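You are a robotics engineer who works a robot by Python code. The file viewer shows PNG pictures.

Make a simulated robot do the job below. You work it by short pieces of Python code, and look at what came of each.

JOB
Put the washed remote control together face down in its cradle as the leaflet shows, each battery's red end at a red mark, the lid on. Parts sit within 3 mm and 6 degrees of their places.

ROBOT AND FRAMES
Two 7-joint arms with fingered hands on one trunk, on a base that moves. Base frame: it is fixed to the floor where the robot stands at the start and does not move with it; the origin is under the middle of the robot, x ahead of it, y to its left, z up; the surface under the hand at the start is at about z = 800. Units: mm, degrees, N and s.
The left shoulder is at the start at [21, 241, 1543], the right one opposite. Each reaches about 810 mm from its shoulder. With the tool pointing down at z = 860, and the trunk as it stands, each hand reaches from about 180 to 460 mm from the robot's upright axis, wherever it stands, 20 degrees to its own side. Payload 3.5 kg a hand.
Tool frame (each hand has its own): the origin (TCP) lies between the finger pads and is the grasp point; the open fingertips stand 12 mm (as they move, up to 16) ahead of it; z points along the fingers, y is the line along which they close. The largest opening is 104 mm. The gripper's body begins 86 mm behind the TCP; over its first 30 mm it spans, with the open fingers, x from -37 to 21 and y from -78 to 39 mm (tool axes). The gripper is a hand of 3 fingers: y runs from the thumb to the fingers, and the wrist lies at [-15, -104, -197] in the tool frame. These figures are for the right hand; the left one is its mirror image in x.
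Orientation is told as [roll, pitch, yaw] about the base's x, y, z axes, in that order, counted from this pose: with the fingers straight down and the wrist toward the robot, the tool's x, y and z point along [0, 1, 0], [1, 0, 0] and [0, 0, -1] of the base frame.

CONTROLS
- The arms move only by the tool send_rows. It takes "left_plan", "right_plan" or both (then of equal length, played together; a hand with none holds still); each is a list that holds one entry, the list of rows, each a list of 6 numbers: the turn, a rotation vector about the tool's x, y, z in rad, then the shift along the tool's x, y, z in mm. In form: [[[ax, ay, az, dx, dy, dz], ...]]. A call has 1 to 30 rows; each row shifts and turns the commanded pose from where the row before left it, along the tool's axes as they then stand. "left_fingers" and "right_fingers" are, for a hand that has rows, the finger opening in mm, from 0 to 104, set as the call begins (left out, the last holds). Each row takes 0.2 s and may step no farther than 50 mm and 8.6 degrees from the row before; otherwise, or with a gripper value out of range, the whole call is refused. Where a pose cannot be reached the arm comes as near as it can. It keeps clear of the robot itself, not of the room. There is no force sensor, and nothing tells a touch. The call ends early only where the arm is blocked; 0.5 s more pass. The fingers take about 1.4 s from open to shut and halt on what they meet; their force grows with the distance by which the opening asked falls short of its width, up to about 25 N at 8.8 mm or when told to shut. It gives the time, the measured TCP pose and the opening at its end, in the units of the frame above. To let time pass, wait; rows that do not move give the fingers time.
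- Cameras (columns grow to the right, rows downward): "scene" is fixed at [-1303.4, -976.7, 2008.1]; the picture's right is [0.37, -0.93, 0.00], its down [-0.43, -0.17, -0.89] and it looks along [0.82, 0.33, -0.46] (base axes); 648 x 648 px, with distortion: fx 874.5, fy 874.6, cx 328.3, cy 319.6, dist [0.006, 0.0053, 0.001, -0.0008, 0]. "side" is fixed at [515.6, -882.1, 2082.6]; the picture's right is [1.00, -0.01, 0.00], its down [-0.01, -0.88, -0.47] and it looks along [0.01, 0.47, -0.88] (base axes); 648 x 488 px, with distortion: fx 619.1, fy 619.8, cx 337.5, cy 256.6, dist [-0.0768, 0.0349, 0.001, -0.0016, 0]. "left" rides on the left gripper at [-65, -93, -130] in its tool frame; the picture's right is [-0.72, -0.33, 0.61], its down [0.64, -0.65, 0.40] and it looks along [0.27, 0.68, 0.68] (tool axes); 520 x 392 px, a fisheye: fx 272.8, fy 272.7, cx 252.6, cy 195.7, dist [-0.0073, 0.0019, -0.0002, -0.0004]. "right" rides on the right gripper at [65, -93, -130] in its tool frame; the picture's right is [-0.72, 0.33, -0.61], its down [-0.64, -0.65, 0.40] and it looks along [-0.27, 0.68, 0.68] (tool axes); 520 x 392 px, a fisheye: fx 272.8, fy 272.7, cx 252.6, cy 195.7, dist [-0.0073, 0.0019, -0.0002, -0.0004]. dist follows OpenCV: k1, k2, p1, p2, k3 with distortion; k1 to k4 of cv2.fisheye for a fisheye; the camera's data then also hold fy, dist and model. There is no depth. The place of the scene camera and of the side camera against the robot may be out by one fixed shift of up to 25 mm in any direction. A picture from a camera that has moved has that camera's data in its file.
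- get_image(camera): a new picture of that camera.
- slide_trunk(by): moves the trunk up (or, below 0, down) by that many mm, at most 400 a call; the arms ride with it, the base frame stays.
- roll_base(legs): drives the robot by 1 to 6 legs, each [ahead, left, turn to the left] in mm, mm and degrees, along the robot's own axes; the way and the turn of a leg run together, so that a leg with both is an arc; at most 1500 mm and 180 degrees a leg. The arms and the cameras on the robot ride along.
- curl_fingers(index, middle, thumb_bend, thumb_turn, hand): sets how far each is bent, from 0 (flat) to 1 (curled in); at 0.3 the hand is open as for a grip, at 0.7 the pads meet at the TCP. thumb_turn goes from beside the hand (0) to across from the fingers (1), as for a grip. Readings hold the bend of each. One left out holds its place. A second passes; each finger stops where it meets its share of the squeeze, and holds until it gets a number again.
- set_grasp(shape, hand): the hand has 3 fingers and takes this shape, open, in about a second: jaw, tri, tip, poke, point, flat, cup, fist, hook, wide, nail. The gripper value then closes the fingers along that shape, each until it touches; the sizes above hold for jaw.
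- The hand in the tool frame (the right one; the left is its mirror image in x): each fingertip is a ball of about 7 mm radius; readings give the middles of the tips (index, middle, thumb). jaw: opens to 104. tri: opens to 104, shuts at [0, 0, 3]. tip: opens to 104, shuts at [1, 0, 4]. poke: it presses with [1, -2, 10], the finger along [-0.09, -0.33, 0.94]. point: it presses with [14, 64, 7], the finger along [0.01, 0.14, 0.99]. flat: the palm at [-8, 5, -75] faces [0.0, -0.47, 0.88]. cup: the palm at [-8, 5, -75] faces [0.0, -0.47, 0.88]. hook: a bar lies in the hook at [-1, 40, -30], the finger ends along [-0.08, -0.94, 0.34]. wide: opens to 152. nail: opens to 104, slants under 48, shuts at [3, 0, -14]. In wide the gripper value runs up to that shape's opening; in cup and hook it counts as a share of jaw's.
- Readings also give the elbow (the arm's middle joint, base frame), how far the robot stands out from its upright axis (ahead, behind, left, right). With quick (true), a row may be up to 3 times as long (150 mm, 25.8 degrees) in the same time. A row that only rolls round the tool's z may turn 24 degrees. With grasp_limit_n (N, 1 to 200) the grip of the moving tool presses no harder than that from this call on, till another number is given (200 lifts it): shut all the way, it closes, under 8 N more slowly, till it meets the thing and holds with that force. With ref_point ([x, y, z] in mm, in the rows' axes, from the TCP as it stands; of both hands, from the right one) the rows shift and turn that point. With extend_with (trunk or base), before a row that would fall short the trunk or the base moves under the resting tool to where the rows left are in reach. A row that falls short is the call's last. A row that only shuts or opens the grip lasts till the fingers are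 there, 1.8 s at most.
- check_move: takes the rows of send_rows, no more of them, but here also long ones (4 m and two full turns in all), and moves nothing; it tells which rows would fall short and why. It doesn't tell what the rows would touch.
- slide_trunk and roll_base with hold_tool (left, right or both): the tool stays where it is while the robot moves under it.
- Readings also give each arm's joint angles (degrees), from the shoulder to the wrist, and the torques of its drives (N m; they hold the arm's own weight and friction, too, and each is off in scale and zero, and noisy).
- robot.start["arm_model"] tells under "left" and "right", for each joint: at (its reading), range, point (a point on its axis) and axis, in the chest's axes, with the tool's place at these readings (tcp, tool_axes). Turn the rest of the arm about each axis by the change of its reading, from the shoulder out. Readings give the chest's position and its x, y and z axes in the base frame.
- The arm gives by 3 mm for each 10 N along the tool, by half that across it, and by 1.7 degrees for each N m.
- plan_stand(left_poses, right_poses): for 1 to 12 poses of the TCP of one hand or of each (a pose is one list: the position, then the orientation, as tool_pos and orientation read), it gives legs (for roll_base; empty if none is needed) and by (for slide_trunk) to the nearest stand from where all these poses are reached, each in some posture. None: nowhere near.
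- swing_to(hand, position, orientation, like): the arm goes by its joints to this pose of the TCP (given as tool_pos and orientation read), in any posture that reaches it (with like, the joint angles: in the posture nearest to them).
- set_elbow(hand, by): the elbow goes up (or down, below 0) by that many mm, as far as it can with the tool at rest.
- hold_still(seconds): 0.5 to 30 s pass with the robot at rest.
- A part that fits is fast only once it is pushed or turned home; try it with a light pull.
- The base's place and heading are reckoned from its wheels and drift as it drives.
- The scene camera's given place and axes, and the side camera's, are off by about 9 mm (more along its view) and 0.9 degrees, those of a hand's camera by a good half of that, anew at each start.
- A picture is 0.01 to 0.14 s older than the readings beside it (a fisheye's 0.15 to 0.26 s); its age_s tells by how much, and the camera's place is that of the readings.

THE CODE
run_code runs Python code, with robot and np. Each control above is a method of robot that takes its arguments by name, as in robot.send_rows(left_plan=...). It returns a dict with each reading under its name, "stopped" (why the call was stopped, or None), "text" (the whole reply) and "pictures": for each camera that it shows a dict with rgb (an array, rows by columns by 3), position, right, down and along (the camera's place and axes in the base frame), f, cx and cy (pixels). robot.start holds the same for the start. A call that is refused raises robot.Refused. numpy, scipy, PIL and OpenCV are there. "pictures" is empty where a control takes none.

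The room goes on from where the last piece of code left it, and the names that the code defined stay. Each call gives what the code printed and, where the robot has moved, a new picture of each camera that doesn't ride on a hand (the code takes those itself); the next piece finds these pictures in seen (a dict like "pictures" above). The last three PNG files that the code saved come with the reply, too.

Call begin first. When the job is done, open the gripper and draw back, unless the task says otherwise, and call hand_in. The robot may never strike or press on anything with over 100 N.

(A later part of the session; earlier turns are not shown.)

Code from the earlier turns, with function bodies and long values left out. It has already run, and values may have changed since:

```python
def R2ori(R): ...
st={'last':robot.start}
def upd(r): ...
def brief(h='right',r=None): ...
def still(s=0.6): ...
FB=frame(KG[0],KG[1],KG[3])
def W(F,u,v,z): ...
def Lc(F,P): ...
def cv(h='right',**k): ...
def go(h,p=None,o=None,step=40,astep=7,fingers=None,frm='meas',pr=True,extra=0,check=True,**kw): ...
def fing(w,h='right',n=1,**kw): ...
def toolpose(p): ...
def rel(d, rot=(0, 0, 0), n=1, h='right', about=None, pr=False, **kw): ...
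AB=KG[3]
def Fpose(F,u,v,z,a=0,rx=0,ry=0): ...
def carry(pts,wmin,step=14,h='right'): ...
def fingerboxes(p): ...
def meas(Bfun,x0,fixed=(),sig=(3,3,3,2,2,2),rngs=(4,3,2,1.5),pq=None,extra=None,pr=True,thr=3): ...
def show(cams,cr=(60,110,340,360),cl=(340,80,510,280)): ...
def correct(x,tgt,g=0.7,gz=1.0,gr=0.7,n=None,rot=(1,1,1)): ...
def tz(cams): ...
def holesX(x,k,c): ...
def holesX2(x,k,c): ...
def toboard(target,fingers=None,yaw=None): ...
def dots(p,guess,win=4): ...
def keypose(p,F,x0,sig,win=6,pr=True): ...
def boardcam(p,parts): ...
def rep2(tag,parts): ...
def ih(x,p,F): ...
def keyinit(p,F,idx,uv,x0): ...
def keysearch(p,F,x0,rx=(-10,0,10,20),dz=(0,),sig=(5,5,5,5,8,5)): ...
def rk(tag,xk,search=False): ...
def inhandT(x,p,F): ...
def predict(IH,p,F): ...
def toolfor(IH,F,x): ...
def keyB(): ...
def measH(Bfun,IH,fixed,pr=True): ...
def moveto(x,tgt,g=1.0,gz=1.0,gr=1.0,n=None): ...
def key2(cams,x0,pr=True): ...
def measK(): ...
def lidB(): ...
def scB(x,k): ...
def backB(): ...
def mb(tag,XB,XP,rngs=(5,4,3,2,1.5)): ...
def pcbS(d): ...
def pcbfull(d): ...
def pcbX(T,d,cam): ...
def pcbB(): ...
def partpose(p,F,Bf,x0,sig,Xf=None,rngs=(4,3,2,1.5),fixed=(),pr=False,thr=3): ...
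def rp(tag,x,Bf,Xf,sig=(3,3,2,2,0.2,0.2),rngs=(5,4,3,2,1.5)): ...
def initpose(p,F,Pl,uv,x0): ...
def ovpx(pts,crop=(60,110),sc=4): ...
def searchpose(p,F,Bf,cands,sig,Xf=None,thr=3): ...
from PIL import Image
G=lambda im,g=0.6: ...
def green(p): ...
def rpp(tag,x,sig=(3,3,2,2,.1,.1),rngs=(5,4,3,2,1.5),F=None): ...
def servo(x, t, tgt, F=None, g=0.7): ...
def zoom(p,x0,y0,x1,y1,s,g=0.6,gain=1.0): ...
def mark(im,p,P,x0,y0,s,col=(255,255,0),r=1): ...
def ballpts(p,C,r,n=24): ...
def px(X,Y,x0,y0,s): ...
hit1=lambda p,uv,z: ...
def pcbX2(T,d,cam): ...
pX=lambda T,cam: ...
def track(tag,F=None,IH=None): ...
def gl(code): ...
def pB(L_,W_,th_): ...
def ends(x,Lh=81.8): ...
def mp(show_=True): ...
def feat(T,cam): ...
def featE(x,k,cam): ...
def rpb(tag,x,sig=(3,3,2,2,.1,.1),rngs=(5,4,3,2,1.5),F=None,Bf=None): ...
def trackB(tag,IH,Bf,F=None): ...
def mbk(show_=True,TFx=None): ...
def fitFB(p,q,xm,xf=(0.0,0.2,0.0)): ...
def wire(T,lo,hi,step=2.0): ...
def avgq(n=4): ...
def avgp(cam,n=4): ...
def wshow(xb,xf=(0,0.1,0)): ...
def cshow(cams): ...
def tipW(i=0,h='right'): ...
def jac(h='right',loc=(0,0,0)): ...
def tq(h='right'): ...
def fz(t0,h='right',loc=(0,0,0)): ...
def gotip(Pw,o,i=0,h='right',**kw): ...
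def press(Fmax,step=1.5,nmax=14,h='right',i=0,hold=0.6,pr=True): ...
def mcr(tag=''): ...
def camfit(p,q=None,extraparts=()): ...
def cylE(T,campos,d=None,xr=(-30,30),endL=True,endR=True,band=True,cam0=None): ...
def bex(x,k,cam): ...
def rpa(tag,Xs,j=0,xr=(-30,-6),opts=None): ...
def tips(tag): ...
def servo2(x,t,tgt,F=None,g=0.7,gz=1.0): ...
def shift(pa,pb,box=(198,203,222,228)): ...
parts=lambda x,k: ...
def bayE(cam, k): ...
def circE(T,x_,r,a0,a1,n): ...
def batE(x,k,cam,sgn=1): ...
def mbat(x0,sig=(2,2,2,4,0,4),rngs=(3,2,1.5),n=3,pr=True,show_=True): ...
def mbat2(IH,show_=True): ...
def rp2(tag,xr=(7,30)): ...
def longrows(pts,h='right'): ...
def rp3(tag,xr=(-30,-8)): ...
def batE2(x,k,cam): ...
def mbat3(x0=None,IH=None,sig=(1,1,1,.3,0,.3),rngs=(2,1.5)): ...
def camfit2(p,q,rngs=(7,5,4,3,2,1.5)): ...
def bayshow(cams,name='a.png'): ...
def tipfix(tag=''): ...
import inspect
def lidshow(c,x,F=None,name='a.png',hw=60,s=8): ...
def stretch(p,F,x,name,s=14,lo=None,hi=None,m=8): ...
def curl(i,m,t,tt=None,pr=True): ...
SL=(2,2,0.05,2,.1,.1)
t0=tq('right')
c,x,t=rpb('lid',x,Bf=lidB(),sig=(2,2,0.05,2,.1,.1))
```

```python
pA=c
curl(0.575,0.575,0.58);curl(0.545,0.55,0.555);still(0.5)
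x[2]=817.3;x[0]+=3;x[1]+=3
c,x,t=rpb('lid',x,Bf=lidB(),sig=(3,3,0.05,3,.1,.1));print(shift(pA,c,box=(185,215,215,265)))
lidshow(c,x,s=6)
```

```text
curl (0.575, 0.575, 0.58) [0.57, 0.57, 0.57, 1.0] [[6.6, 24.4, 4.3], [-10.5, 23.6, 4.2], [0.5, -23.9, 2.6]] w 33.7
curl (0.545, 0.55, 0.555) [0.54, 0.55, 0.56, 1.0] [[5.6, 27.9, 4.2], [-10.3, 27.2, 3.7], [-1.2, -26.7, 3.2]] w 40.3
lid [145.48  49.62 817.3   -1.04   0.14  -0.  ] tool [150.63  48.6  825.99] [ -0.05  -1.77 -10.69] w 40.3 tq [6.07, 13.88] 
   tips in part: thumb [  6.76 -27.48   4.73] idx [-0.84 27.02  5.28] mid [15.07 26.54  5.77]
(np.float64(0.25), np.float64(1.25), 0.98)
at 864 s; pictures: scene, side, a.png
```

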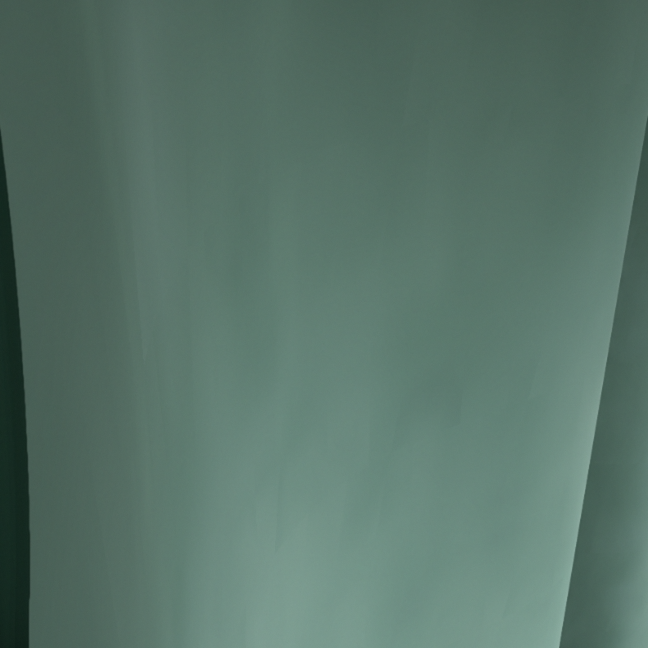

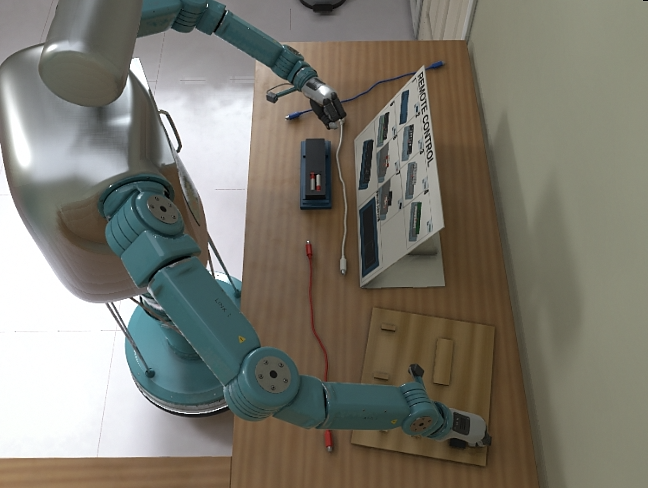

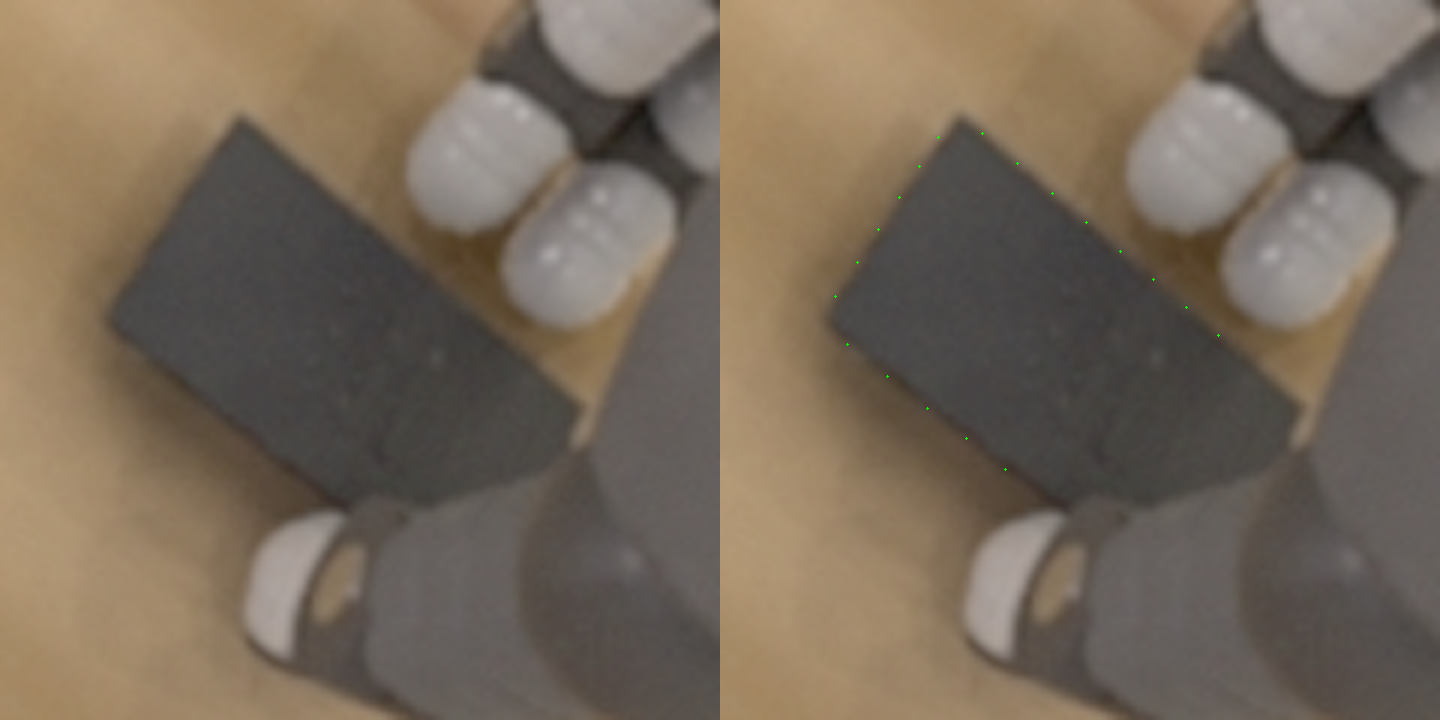

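```python
rel([0,0,25],n=3)
r=upd(robot.set_grasp(shape='nail',hand='right'));still(1.0);print(st['last']['right_fingertips'],st['last']['right_bend'],st['last']['right_width'])
ims=[]
for w in (60,42,31,26):
    fing(w,n=3);still(0.8);print(w,st['last']['right_fingertips'],st['last']['right_bend'],st['last']['right_width'])
    p=cv(keep=False);im=zoom(p,185,165,305,315,4,0.6,1.2)
    P,Rt=toolpose(p)
    for k in (0,2): mark(im,p,ballpts(p,P+Rt@np.array(st['last']['right_fingertips'][k]),7),185,165,4,(0,255,0))
    ims.append(im)
Image.fromarray(np.hstack(ims)).save('a.png')
```

```text
[[1.5, 58.1, 2.7], [-8.6, -4.4, -47.6], [0.0, -59.8, 1.1]] [0.31, 0.93, 0.3, 0.97] 103.2
60 [[-0.6, 37.2, -5.3], [-8.7, -2.6, -47.5], [0.4, -37.8, -6.3]] [0.51, 0.93, 0.38, 1.0] 59.4
42 [[1.0, 27.0, -13.0], [-9.0, -3.0, -47.0], [1.4, -28.7, -15.2]] [0.64, 0.93, 0.42, 1.0] 41.2
31 [[2.0, 22.9, -14.3], [-9.0, -3.0, -47.0], [1.9, -24.3, -15.4]] [0.7, 0.93, 0.5, 1.0] 31.8
26 [[3.0, 19.8, -13.8], [-8.9, -4.1, -46.6], [1.6, -21.6, -15.1]] [0.71, 0.93, 0.5, 1.0] 25.5
at 878 s; pictures: scene, side, a.png
```

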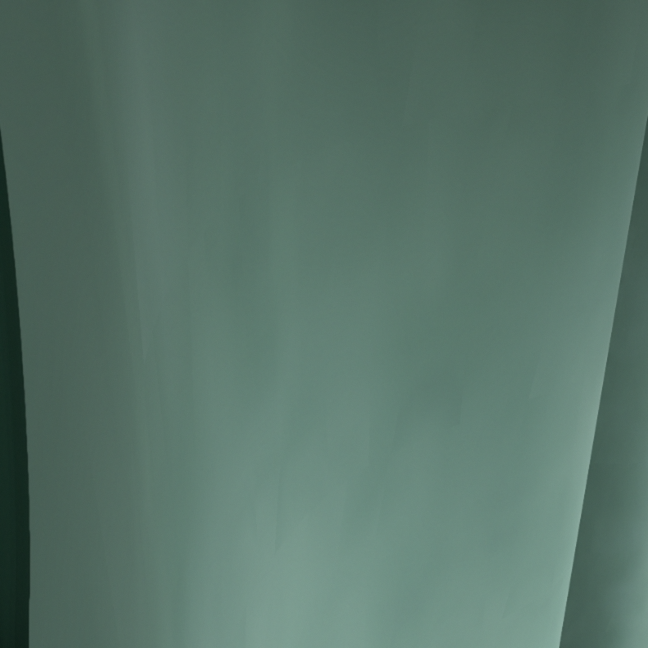

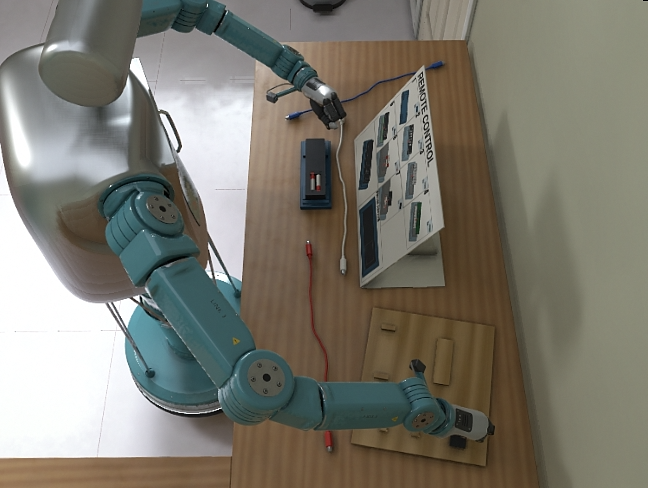

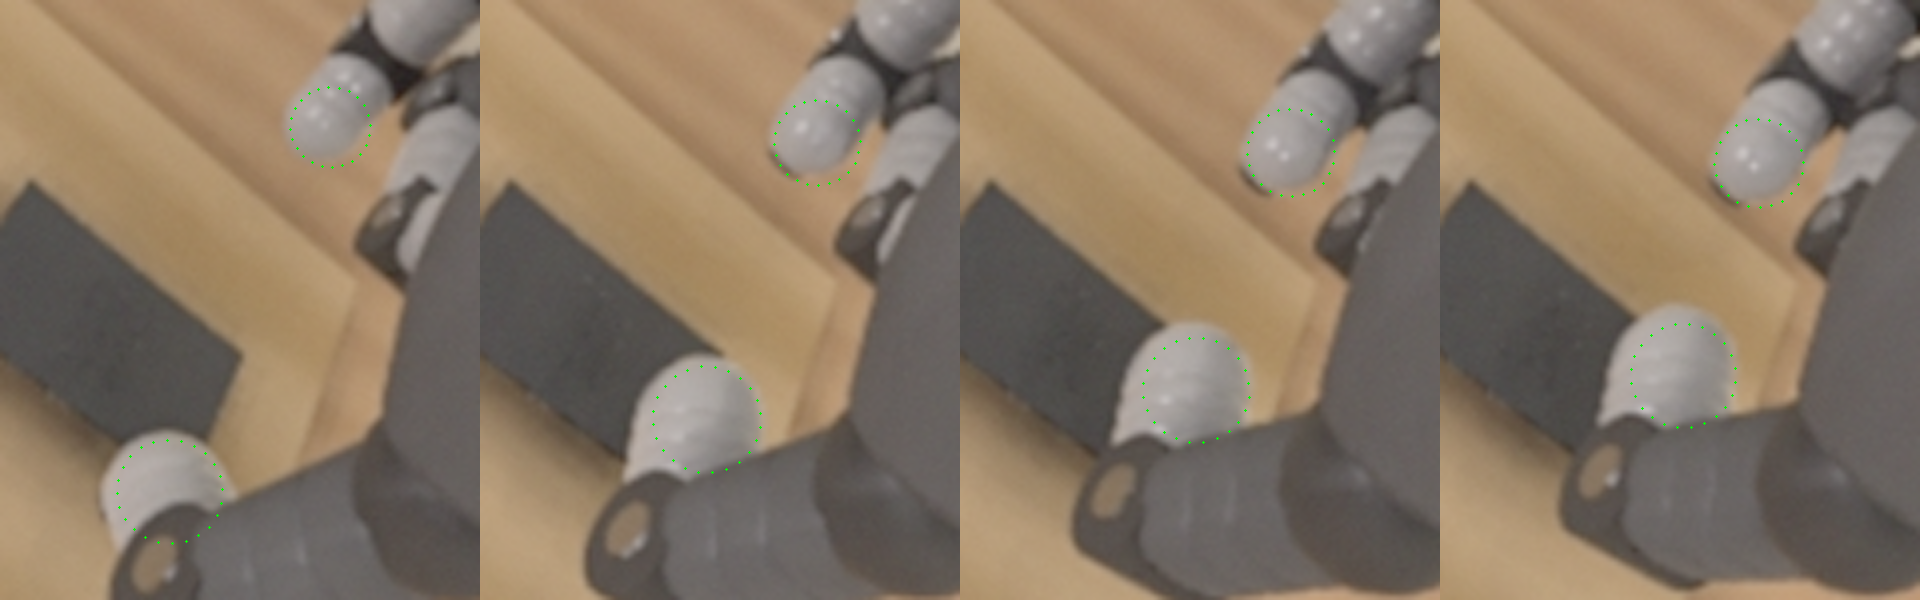

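```python
fing(42,n=3);still(0.8);print(st['last']['right_fingertips'])
def nailt(tag,x,sig=(3,3,0.05,3,.1,.1),z=817.3,F=None):
    F=F or FB
    x=np.array(x,float)
    if z is not None:x[2]=z
    p=cv(keep=False);x,c=partpose(p,F,lidB(),x,sig,None,(5,4,3,2,1.5))
    T=Fpose(F,*x);P,Rt=toolpose(p);t=(P+np.array(st['last']['right_fingertips'])@Rt.T-T[0])@T[1]
    print(tag,x,'tool',Lc(F,P),R2ori(Rt),'w',st['last']['right_width'],'\n   tips in part: thumb',t[2],'idx',t[0],'mid',(t[0]+t[2])/2);return c,x,t
go('right',W(FB,148.5,50,825),[0,0,AB-1]);still(0.5)
c,x,t=nailt('n',x)
def servoN(x,t,tgt,g=0.7,F=None):
    F=F or FB;T=Fpose(F,*x);e=np.array(tgt)-(t[0]+t[2])/2;e[:2]*=g;rel(T[1]@e,n=max(1,int(np.ceil(np.linalg.norm(e)/3))));still(0.5)
servoN(x,t,(0,0,12))
c,x,t=nailt('n',x);lidshow(c,x,s=6)
```

```text
[[1.6, 27.4, -13.4], [-8.9, -4.1, -46.6], [0.4, -29.2, -15.2]]
right t 880.4 pos [746.2, -596.8, 824.9] ori [0.0, 0.1, -11.7] w 42.2 stopped None
n [145.36  48.43 817.3   -1.42   0.16  -0.01] tool [147.67  47.72 825.09] [  0.06   0.07 -11.67] w 42.2 
   tips in part: thumb [  2.07 -29.77  23.11] idx [ 0.64 26.81 21.09] mid [ 1.36 -1.48 22.1 ]
n [146.73  50.23 817.3   -0.91   0.18  -0.01] tool [148.52  51.27 816.33] [  0.     0.02 -11.77] w 42.2 
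   tips in part: thumb [  1.18 -28.08  14.33] idx [ 0.35 28.52 12.32] mid [ 0.77  0.22 13.33]
at 884 s; pictures: scene, side, a.png
```

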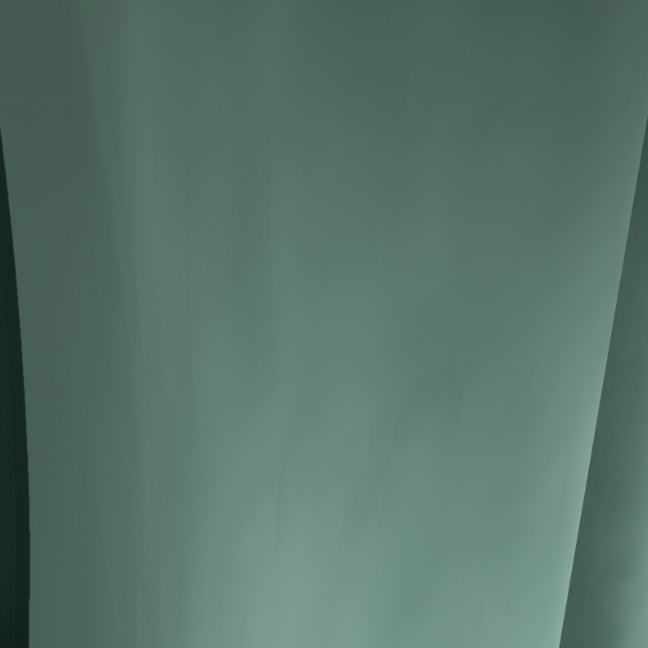

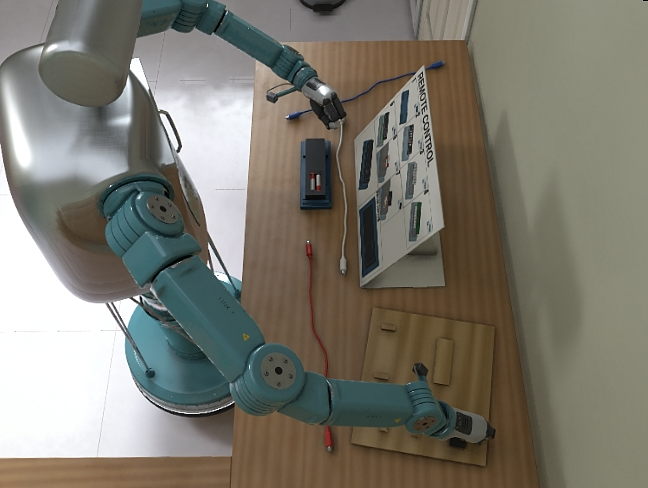

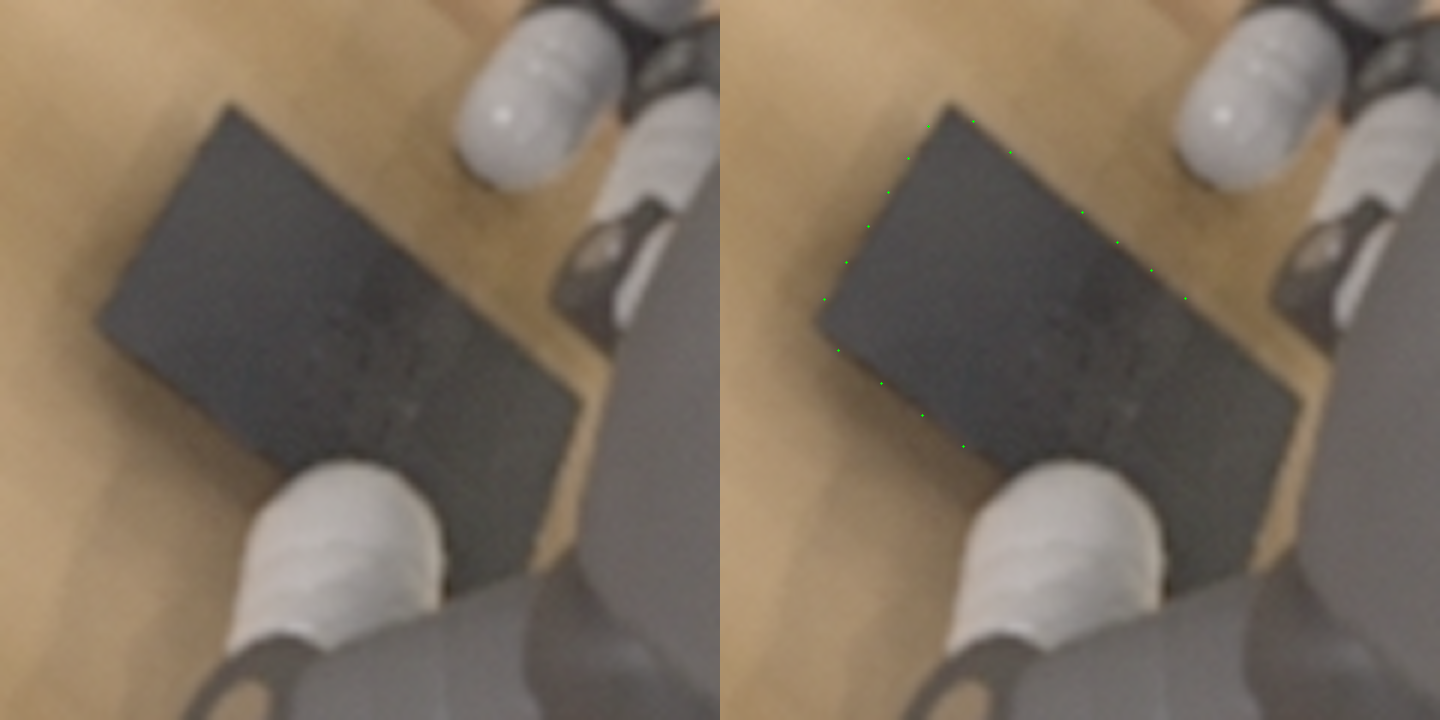

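```python
t0=tq('right')
servoN(x,t,(0,0,8.0))
c,x,t=nailt('n',x);print(fz(t0))
servoN(x,t,(0,0,5.0))
c,x,t=nailt('n',x);print(fz(t0));lidshow(c,x,s=6)
```

```text
n [147.38  48.52 817.3   -1.6    0.18  -0.01] tool [148.63  50.26 809.61] [ -0.03   0.12 -11.62] w 42.2 
   tips in part: thumb [  1.04 -27.38   7.66] idx [-0.63 29.2   5.56] mid [0.2  0.91 6.61]
[-2.38  0.59  2.17]
n [147.72  49.03 817.3   -1.79   0.19  -0.01] tool [148.47  49.6  809.36] [ -0.09   0.08 -11.81] w 42.2 
   tips in part: thumb [  0.55 -28.56   7.39] idx [-1.11 28.02  5.32] mid [-0.28 -0.27  6.35]
[-0.82  0.15  0.39]
at 887 s; pictures: scene, side, a.png
```

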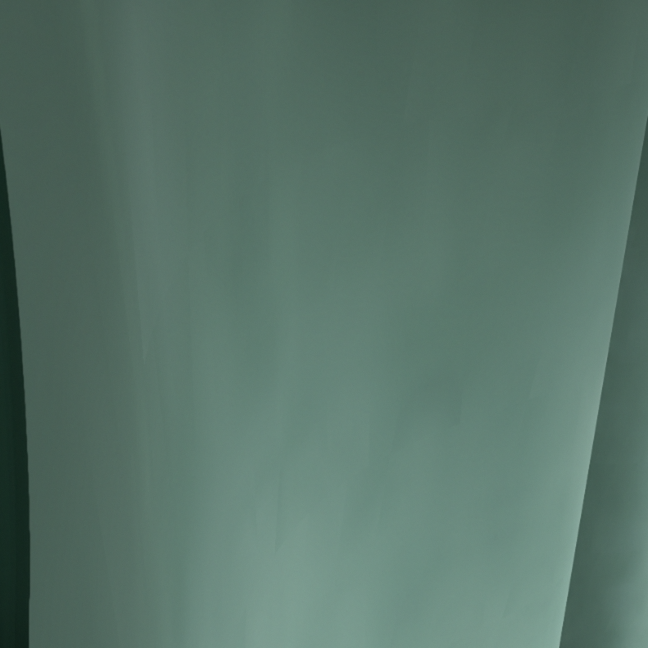

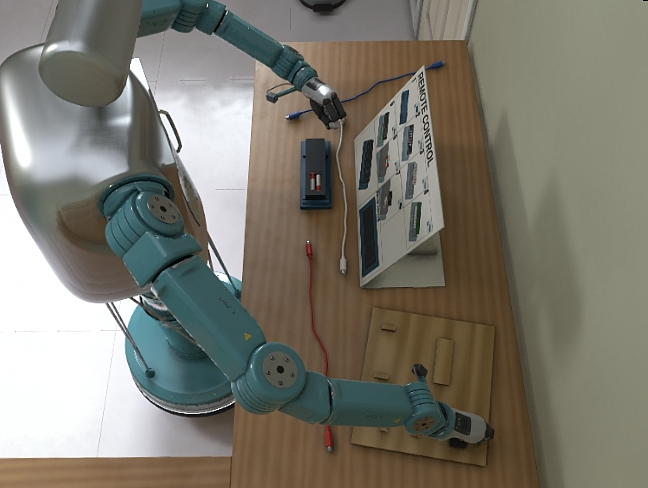

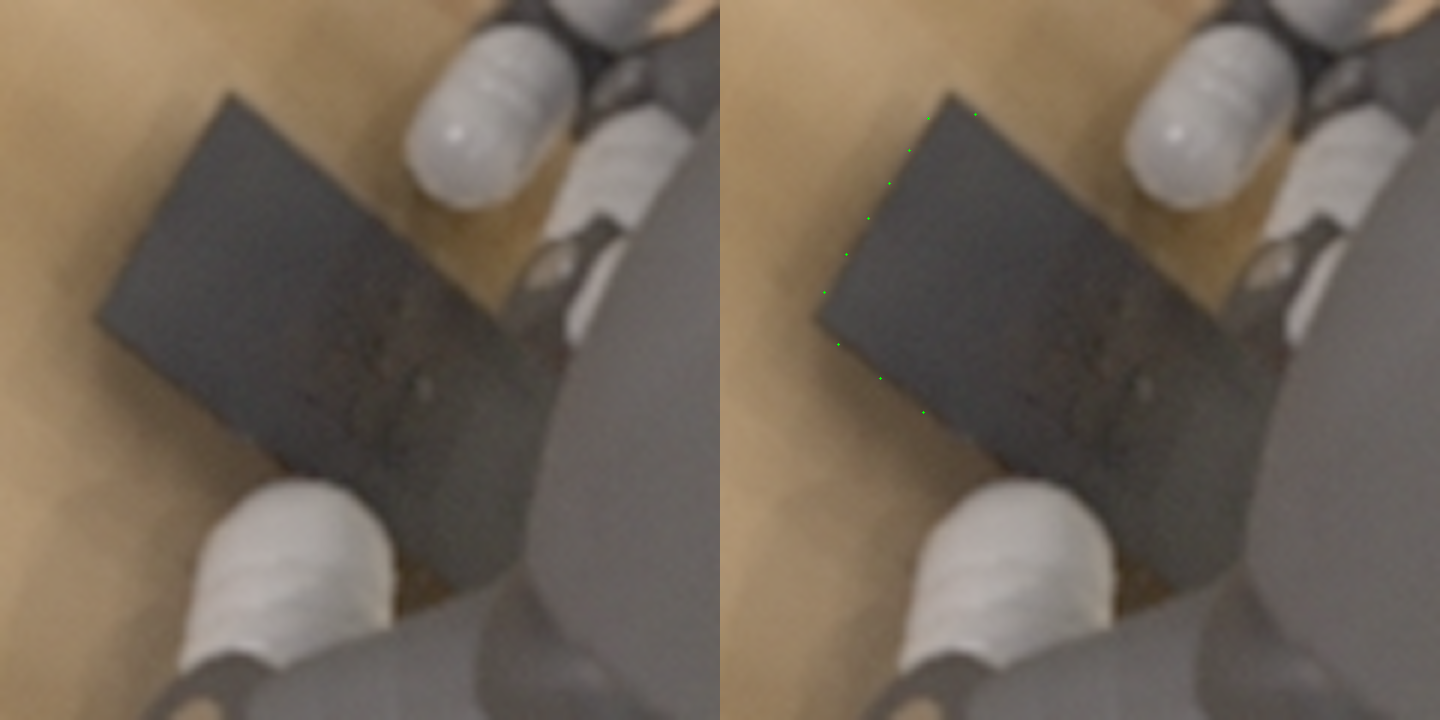

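```python
servoN(x,t,(0,0,4.6))
c,x,t=nailt('n',x);print(fz(t0));pB=c
if 3.3<(t[0][2]+t[2][2])/2<6:
    fing(34,n=3,grasp_limit_n=5);still(0.5);c,x,t=nailt('34',x);print(fz(t0))
lidshow(c,x,s=6)
```

```text
n [146.22  48.75 817.3   -1.94   0.19  -0.01] tool [147.3   49.97 807.04] [  0.08   0.08 -11.75] w 42.2 
   tips in part: thumb [  1.01 -27.91   5.08] idx [-0.87 28.67  3.01] mid [0.07 0.38 4.05]
[ 1.43 -0.58 -1.42]
34 [146.23  48.8  817.3   -1.69   0.2   -0.01] tool [147.32  49.97 807.05] [  0.08   0.08 -11.75] w 34.6 
   tips in part: thumb [  0.26 -23.57   4.67] idx [-1.11 25.42  3.54] mid [-0.43  0.93  4.1 ]
[-0.56 -0.18  0.42]
at 891 s; pictures: scene, side, a.png
```

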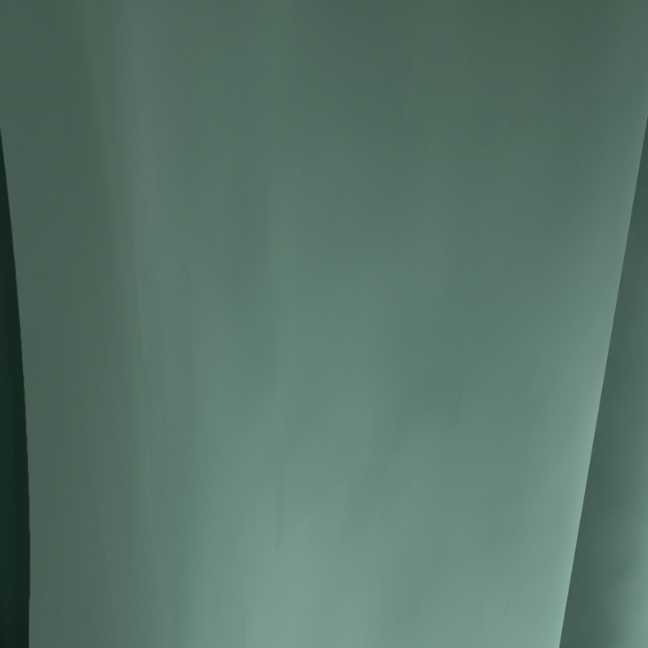

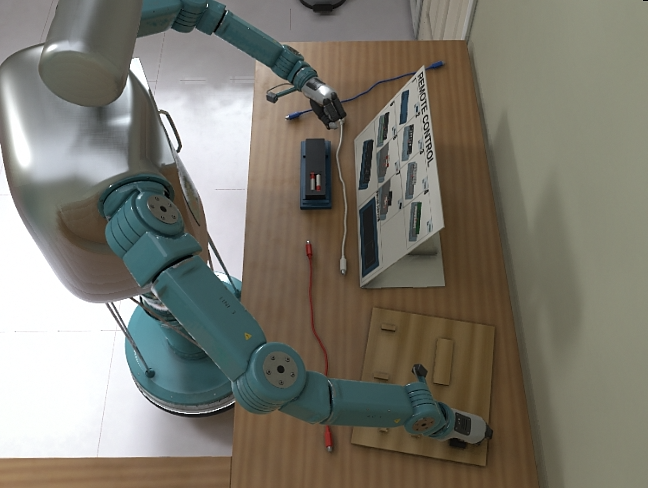

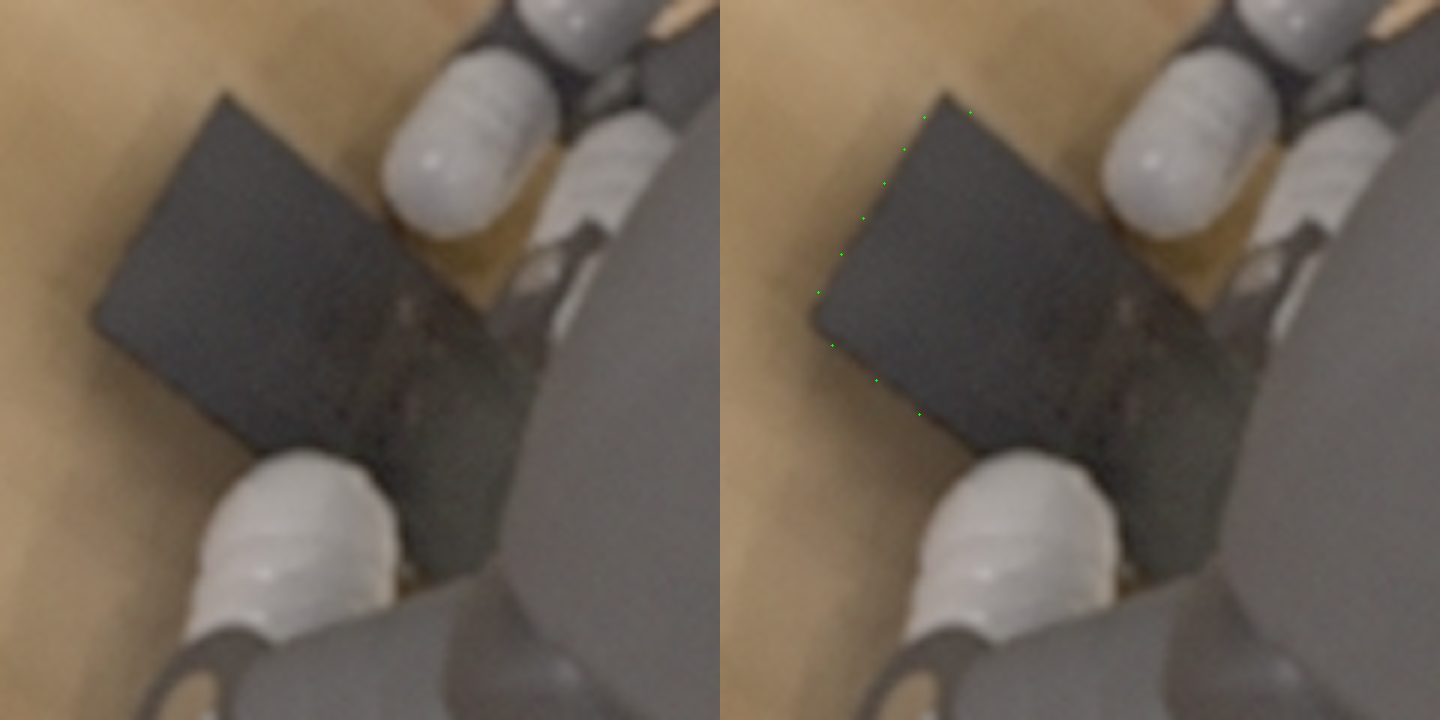

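```python
fing(12,n=5,grasp_limit_n=5);still(0.8);c,x,t=nailt('shut',x);print(fz(t0),st['last']['right_fingertips'])
lidshow(c,x,s=6)
```

```text
shut [145.82  49.63 817.3   -1.88   0.2   -0.01] tool [147.33  50.03 807.3 ] [  0.07   0.05 -11.75] w 26.3 
   tips in part: thumb [ -0.17 -20.04   4.69] idx [-0.81 20.35  3.81] mid [-0.49  0.16  4.25]
[-1.6  -0.25  2.03] [[2.1, 19.9, -13.9], [-9.4, -3.4, -56.1], [1.9, -20.5, -14.6]]
at 894 s; pictures: scene, side, a.png
```

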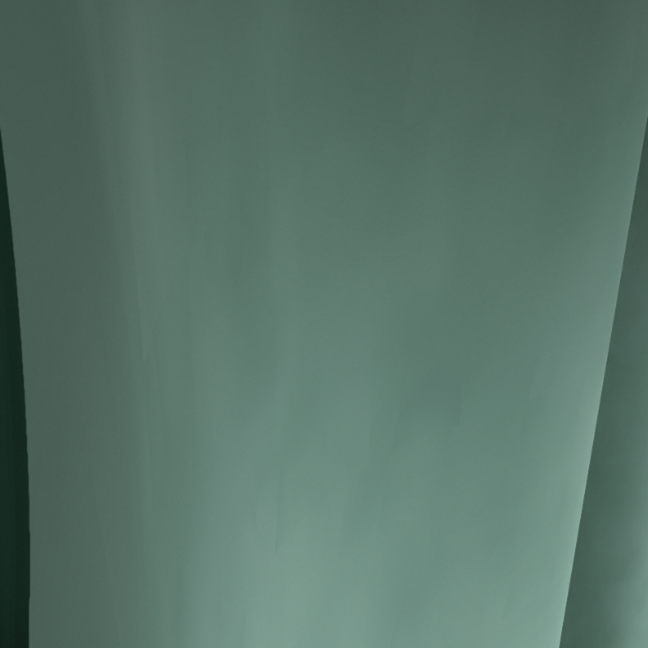

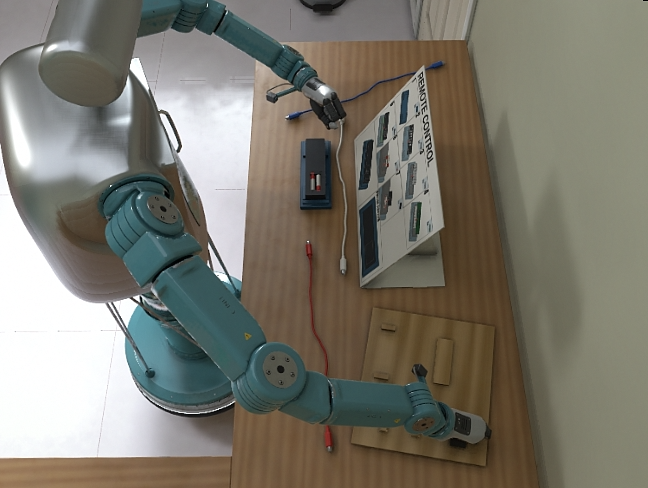

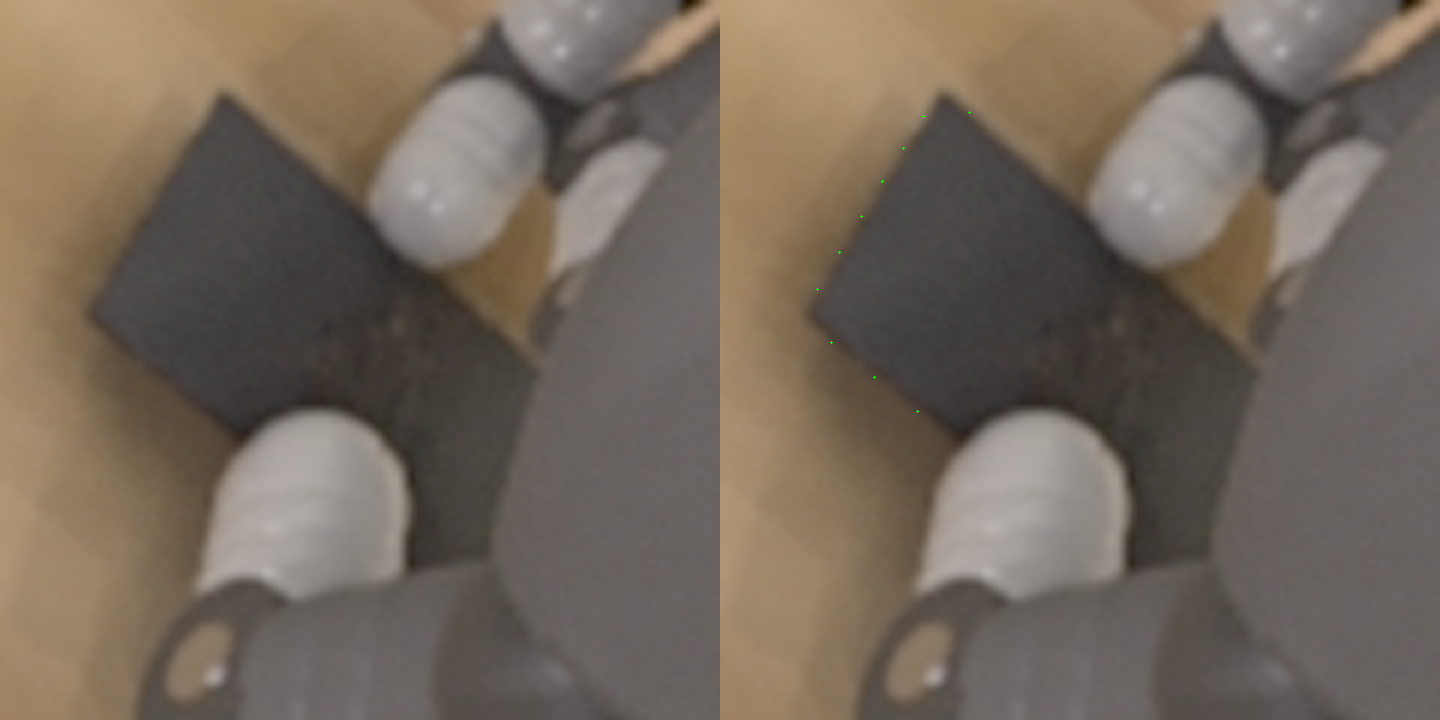

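```python
pS=c;ims=[zoom(c,170,175,290,295,4,0.6,1.2)]
for dz in (2,2,3):
    rel([0,0,dz],n=2);still(0.6);p=cv(keep=False)
    print(st['last']['right_tool_pos'],st['last']['right_width'],st['last']['right_fingertips'],shift(pS,p,box=(178,190,225,250)))
    ims.append(zoom(p,170,175,290,295,4,0.6,1.2))
    if st['last']['right_width']<17:break
Image.fromarray(np.hstack(ims)).save('a.png')
```

```text
[749.4, -597.5, 809.2] 26.3 [[2.1, 19.9, -13.9], [-9.4, -3.4, -56.1], [1.9, -20.5, -14.6]] (np.float64(0.0), np.float64(0.5), 0.99)
[749.4, -599.2, 810.2] 26.3 [[2.1, 19.9, -13.9], [-9.4, -3.4, -56.1], [1.9, -20.5, -14.6]] (np.float64(-0.5), np.float64(2.0), 0.99)
[751.0, -597.6, 814.1] 26.3 [[2.1, 19.9, -13.9], [-9.4, -3.4, -56.1], [1.9, -20.5, -14.6]] (np.float64(-1.5), np.float64(4.25), 0.98)
at 900 s; pictures: scene, side, a.png
```

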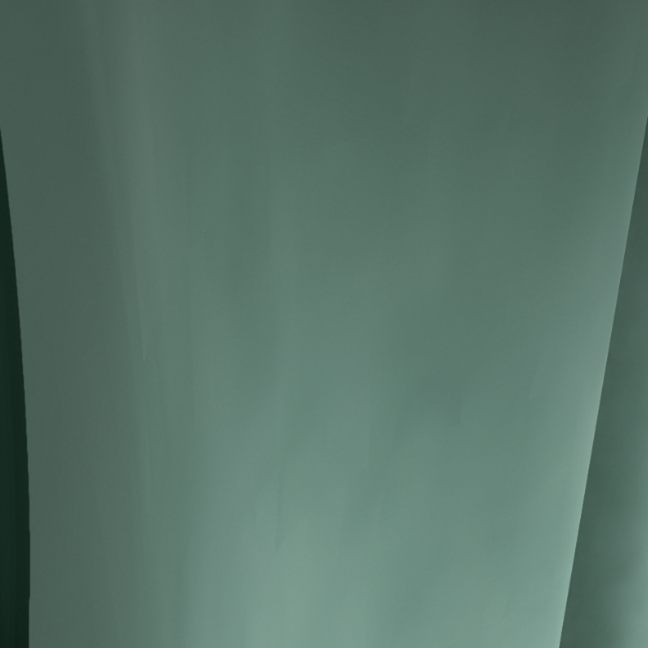

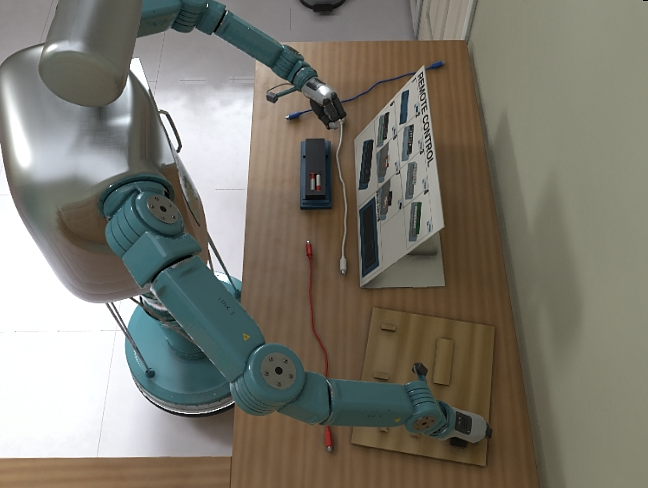

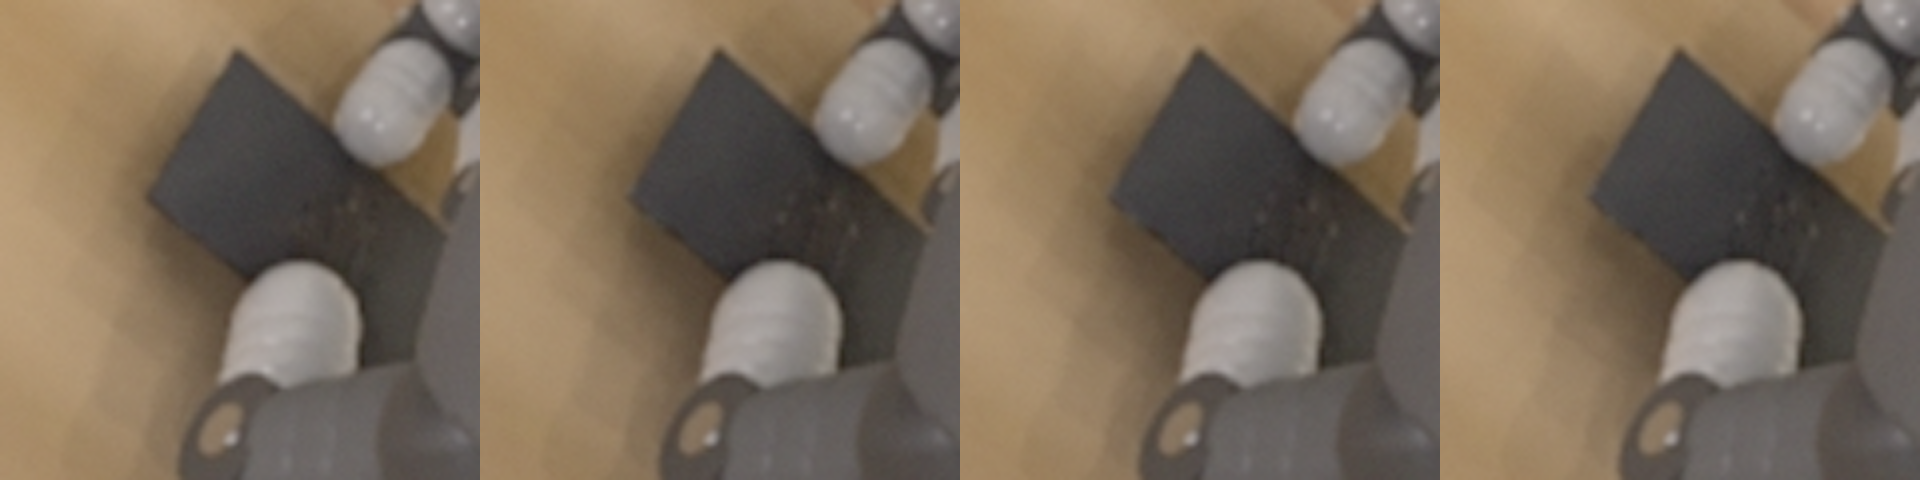

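```python
BX=(203,184,250,240)
ims=[zoom(pS,170,175,290,295,4,0.6,1.2)]
still(3);p=cv(keep=False);print(shift(pS,p,box=BX),st['last']['right_width']);ims.append(zoom(p,170,175,290,295,4,0.6,1.2))
rel([0,0,12],n=3);still(0.6);p=cv(keep=False);print(shift(pS,p,box=BX),st['last']['right_width']);ims.append(zoom(p,170,175,290,295,4,0.6,1.2))
rel([0,0,16],n=3);still(0.6);p=cv(keep=False);print(shift(pS,p,box=BX),st['last']['right_width']);ims.append(zoom(p,170,175,290,295,4,0.6,1.2))
Image.fromarray(np.hstack(ims)).save('a.png');brief('right')
```

```text
(np.float64(-0.25), np.float64(1.0), 0.97) 25.5
(np.float64(0.0), np.float64(1.25), 0.86) 25.5
(np.float64(1.25), np.float64(0.5), 0.84) 25.3
right t 908.1 pos [750.1, -597.8, 842.0] ori [0.0, 0.1, -11.7] w 25.3 stopped None
at 908 s; pictures: scene, side, a.png
```

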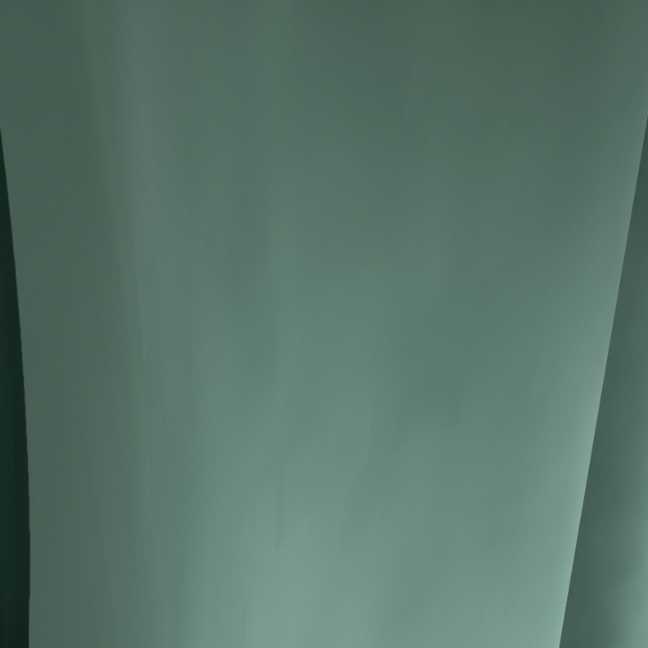

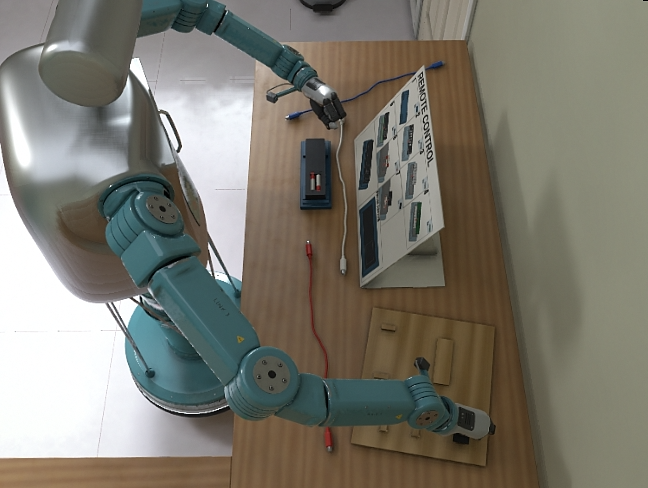

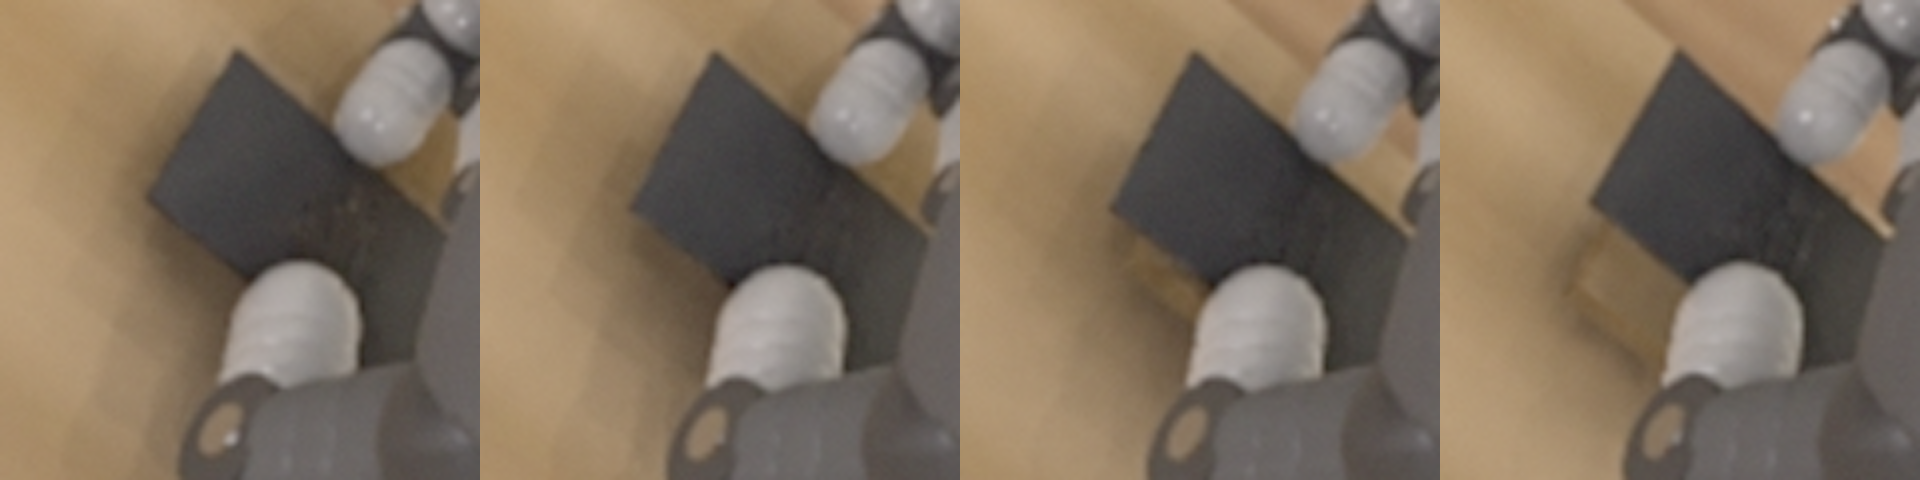

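```python
p1=p;ims=[zoom(p1,170,175,290,295,4,0.6,1.2)]
still(4);p=cv(keep=False);s_=shift(p1,p,box=BX);print(s_,st['last']['right_width']);ims.append(zoom(p,170,175,290,295,4,0.6,1.2))
if abs(s_[0])<1.5 and abs(s_[1])<1.5:
    carry([([680,-550,838],[0,0,-10]),([590,-500,838],[0,0,-8])],21,step=14)
    still(0.5);p=cv(keep=False);print(st['last']['right_width']);ims.append(zoom(p,170,175,290,295,4,0.6,1.2))
Image.fromarray(np.hstack(ims)).save('a.png')
```

```text
(np.float64(0.0), np.float64(0.0), 1.0) 25.3
right t 914.5 pos [680.2, -550.3, 838.8] ori [-0.1, 0.3, -9.7] w 25.3 stopped None
right t 916.5 pos [589.2, -499.7, 836.6] ori [-0.2, -0.1, -8.3] w 25.2 stopped None
25.2
at 918 s; pictures: scene, side, a.png
```

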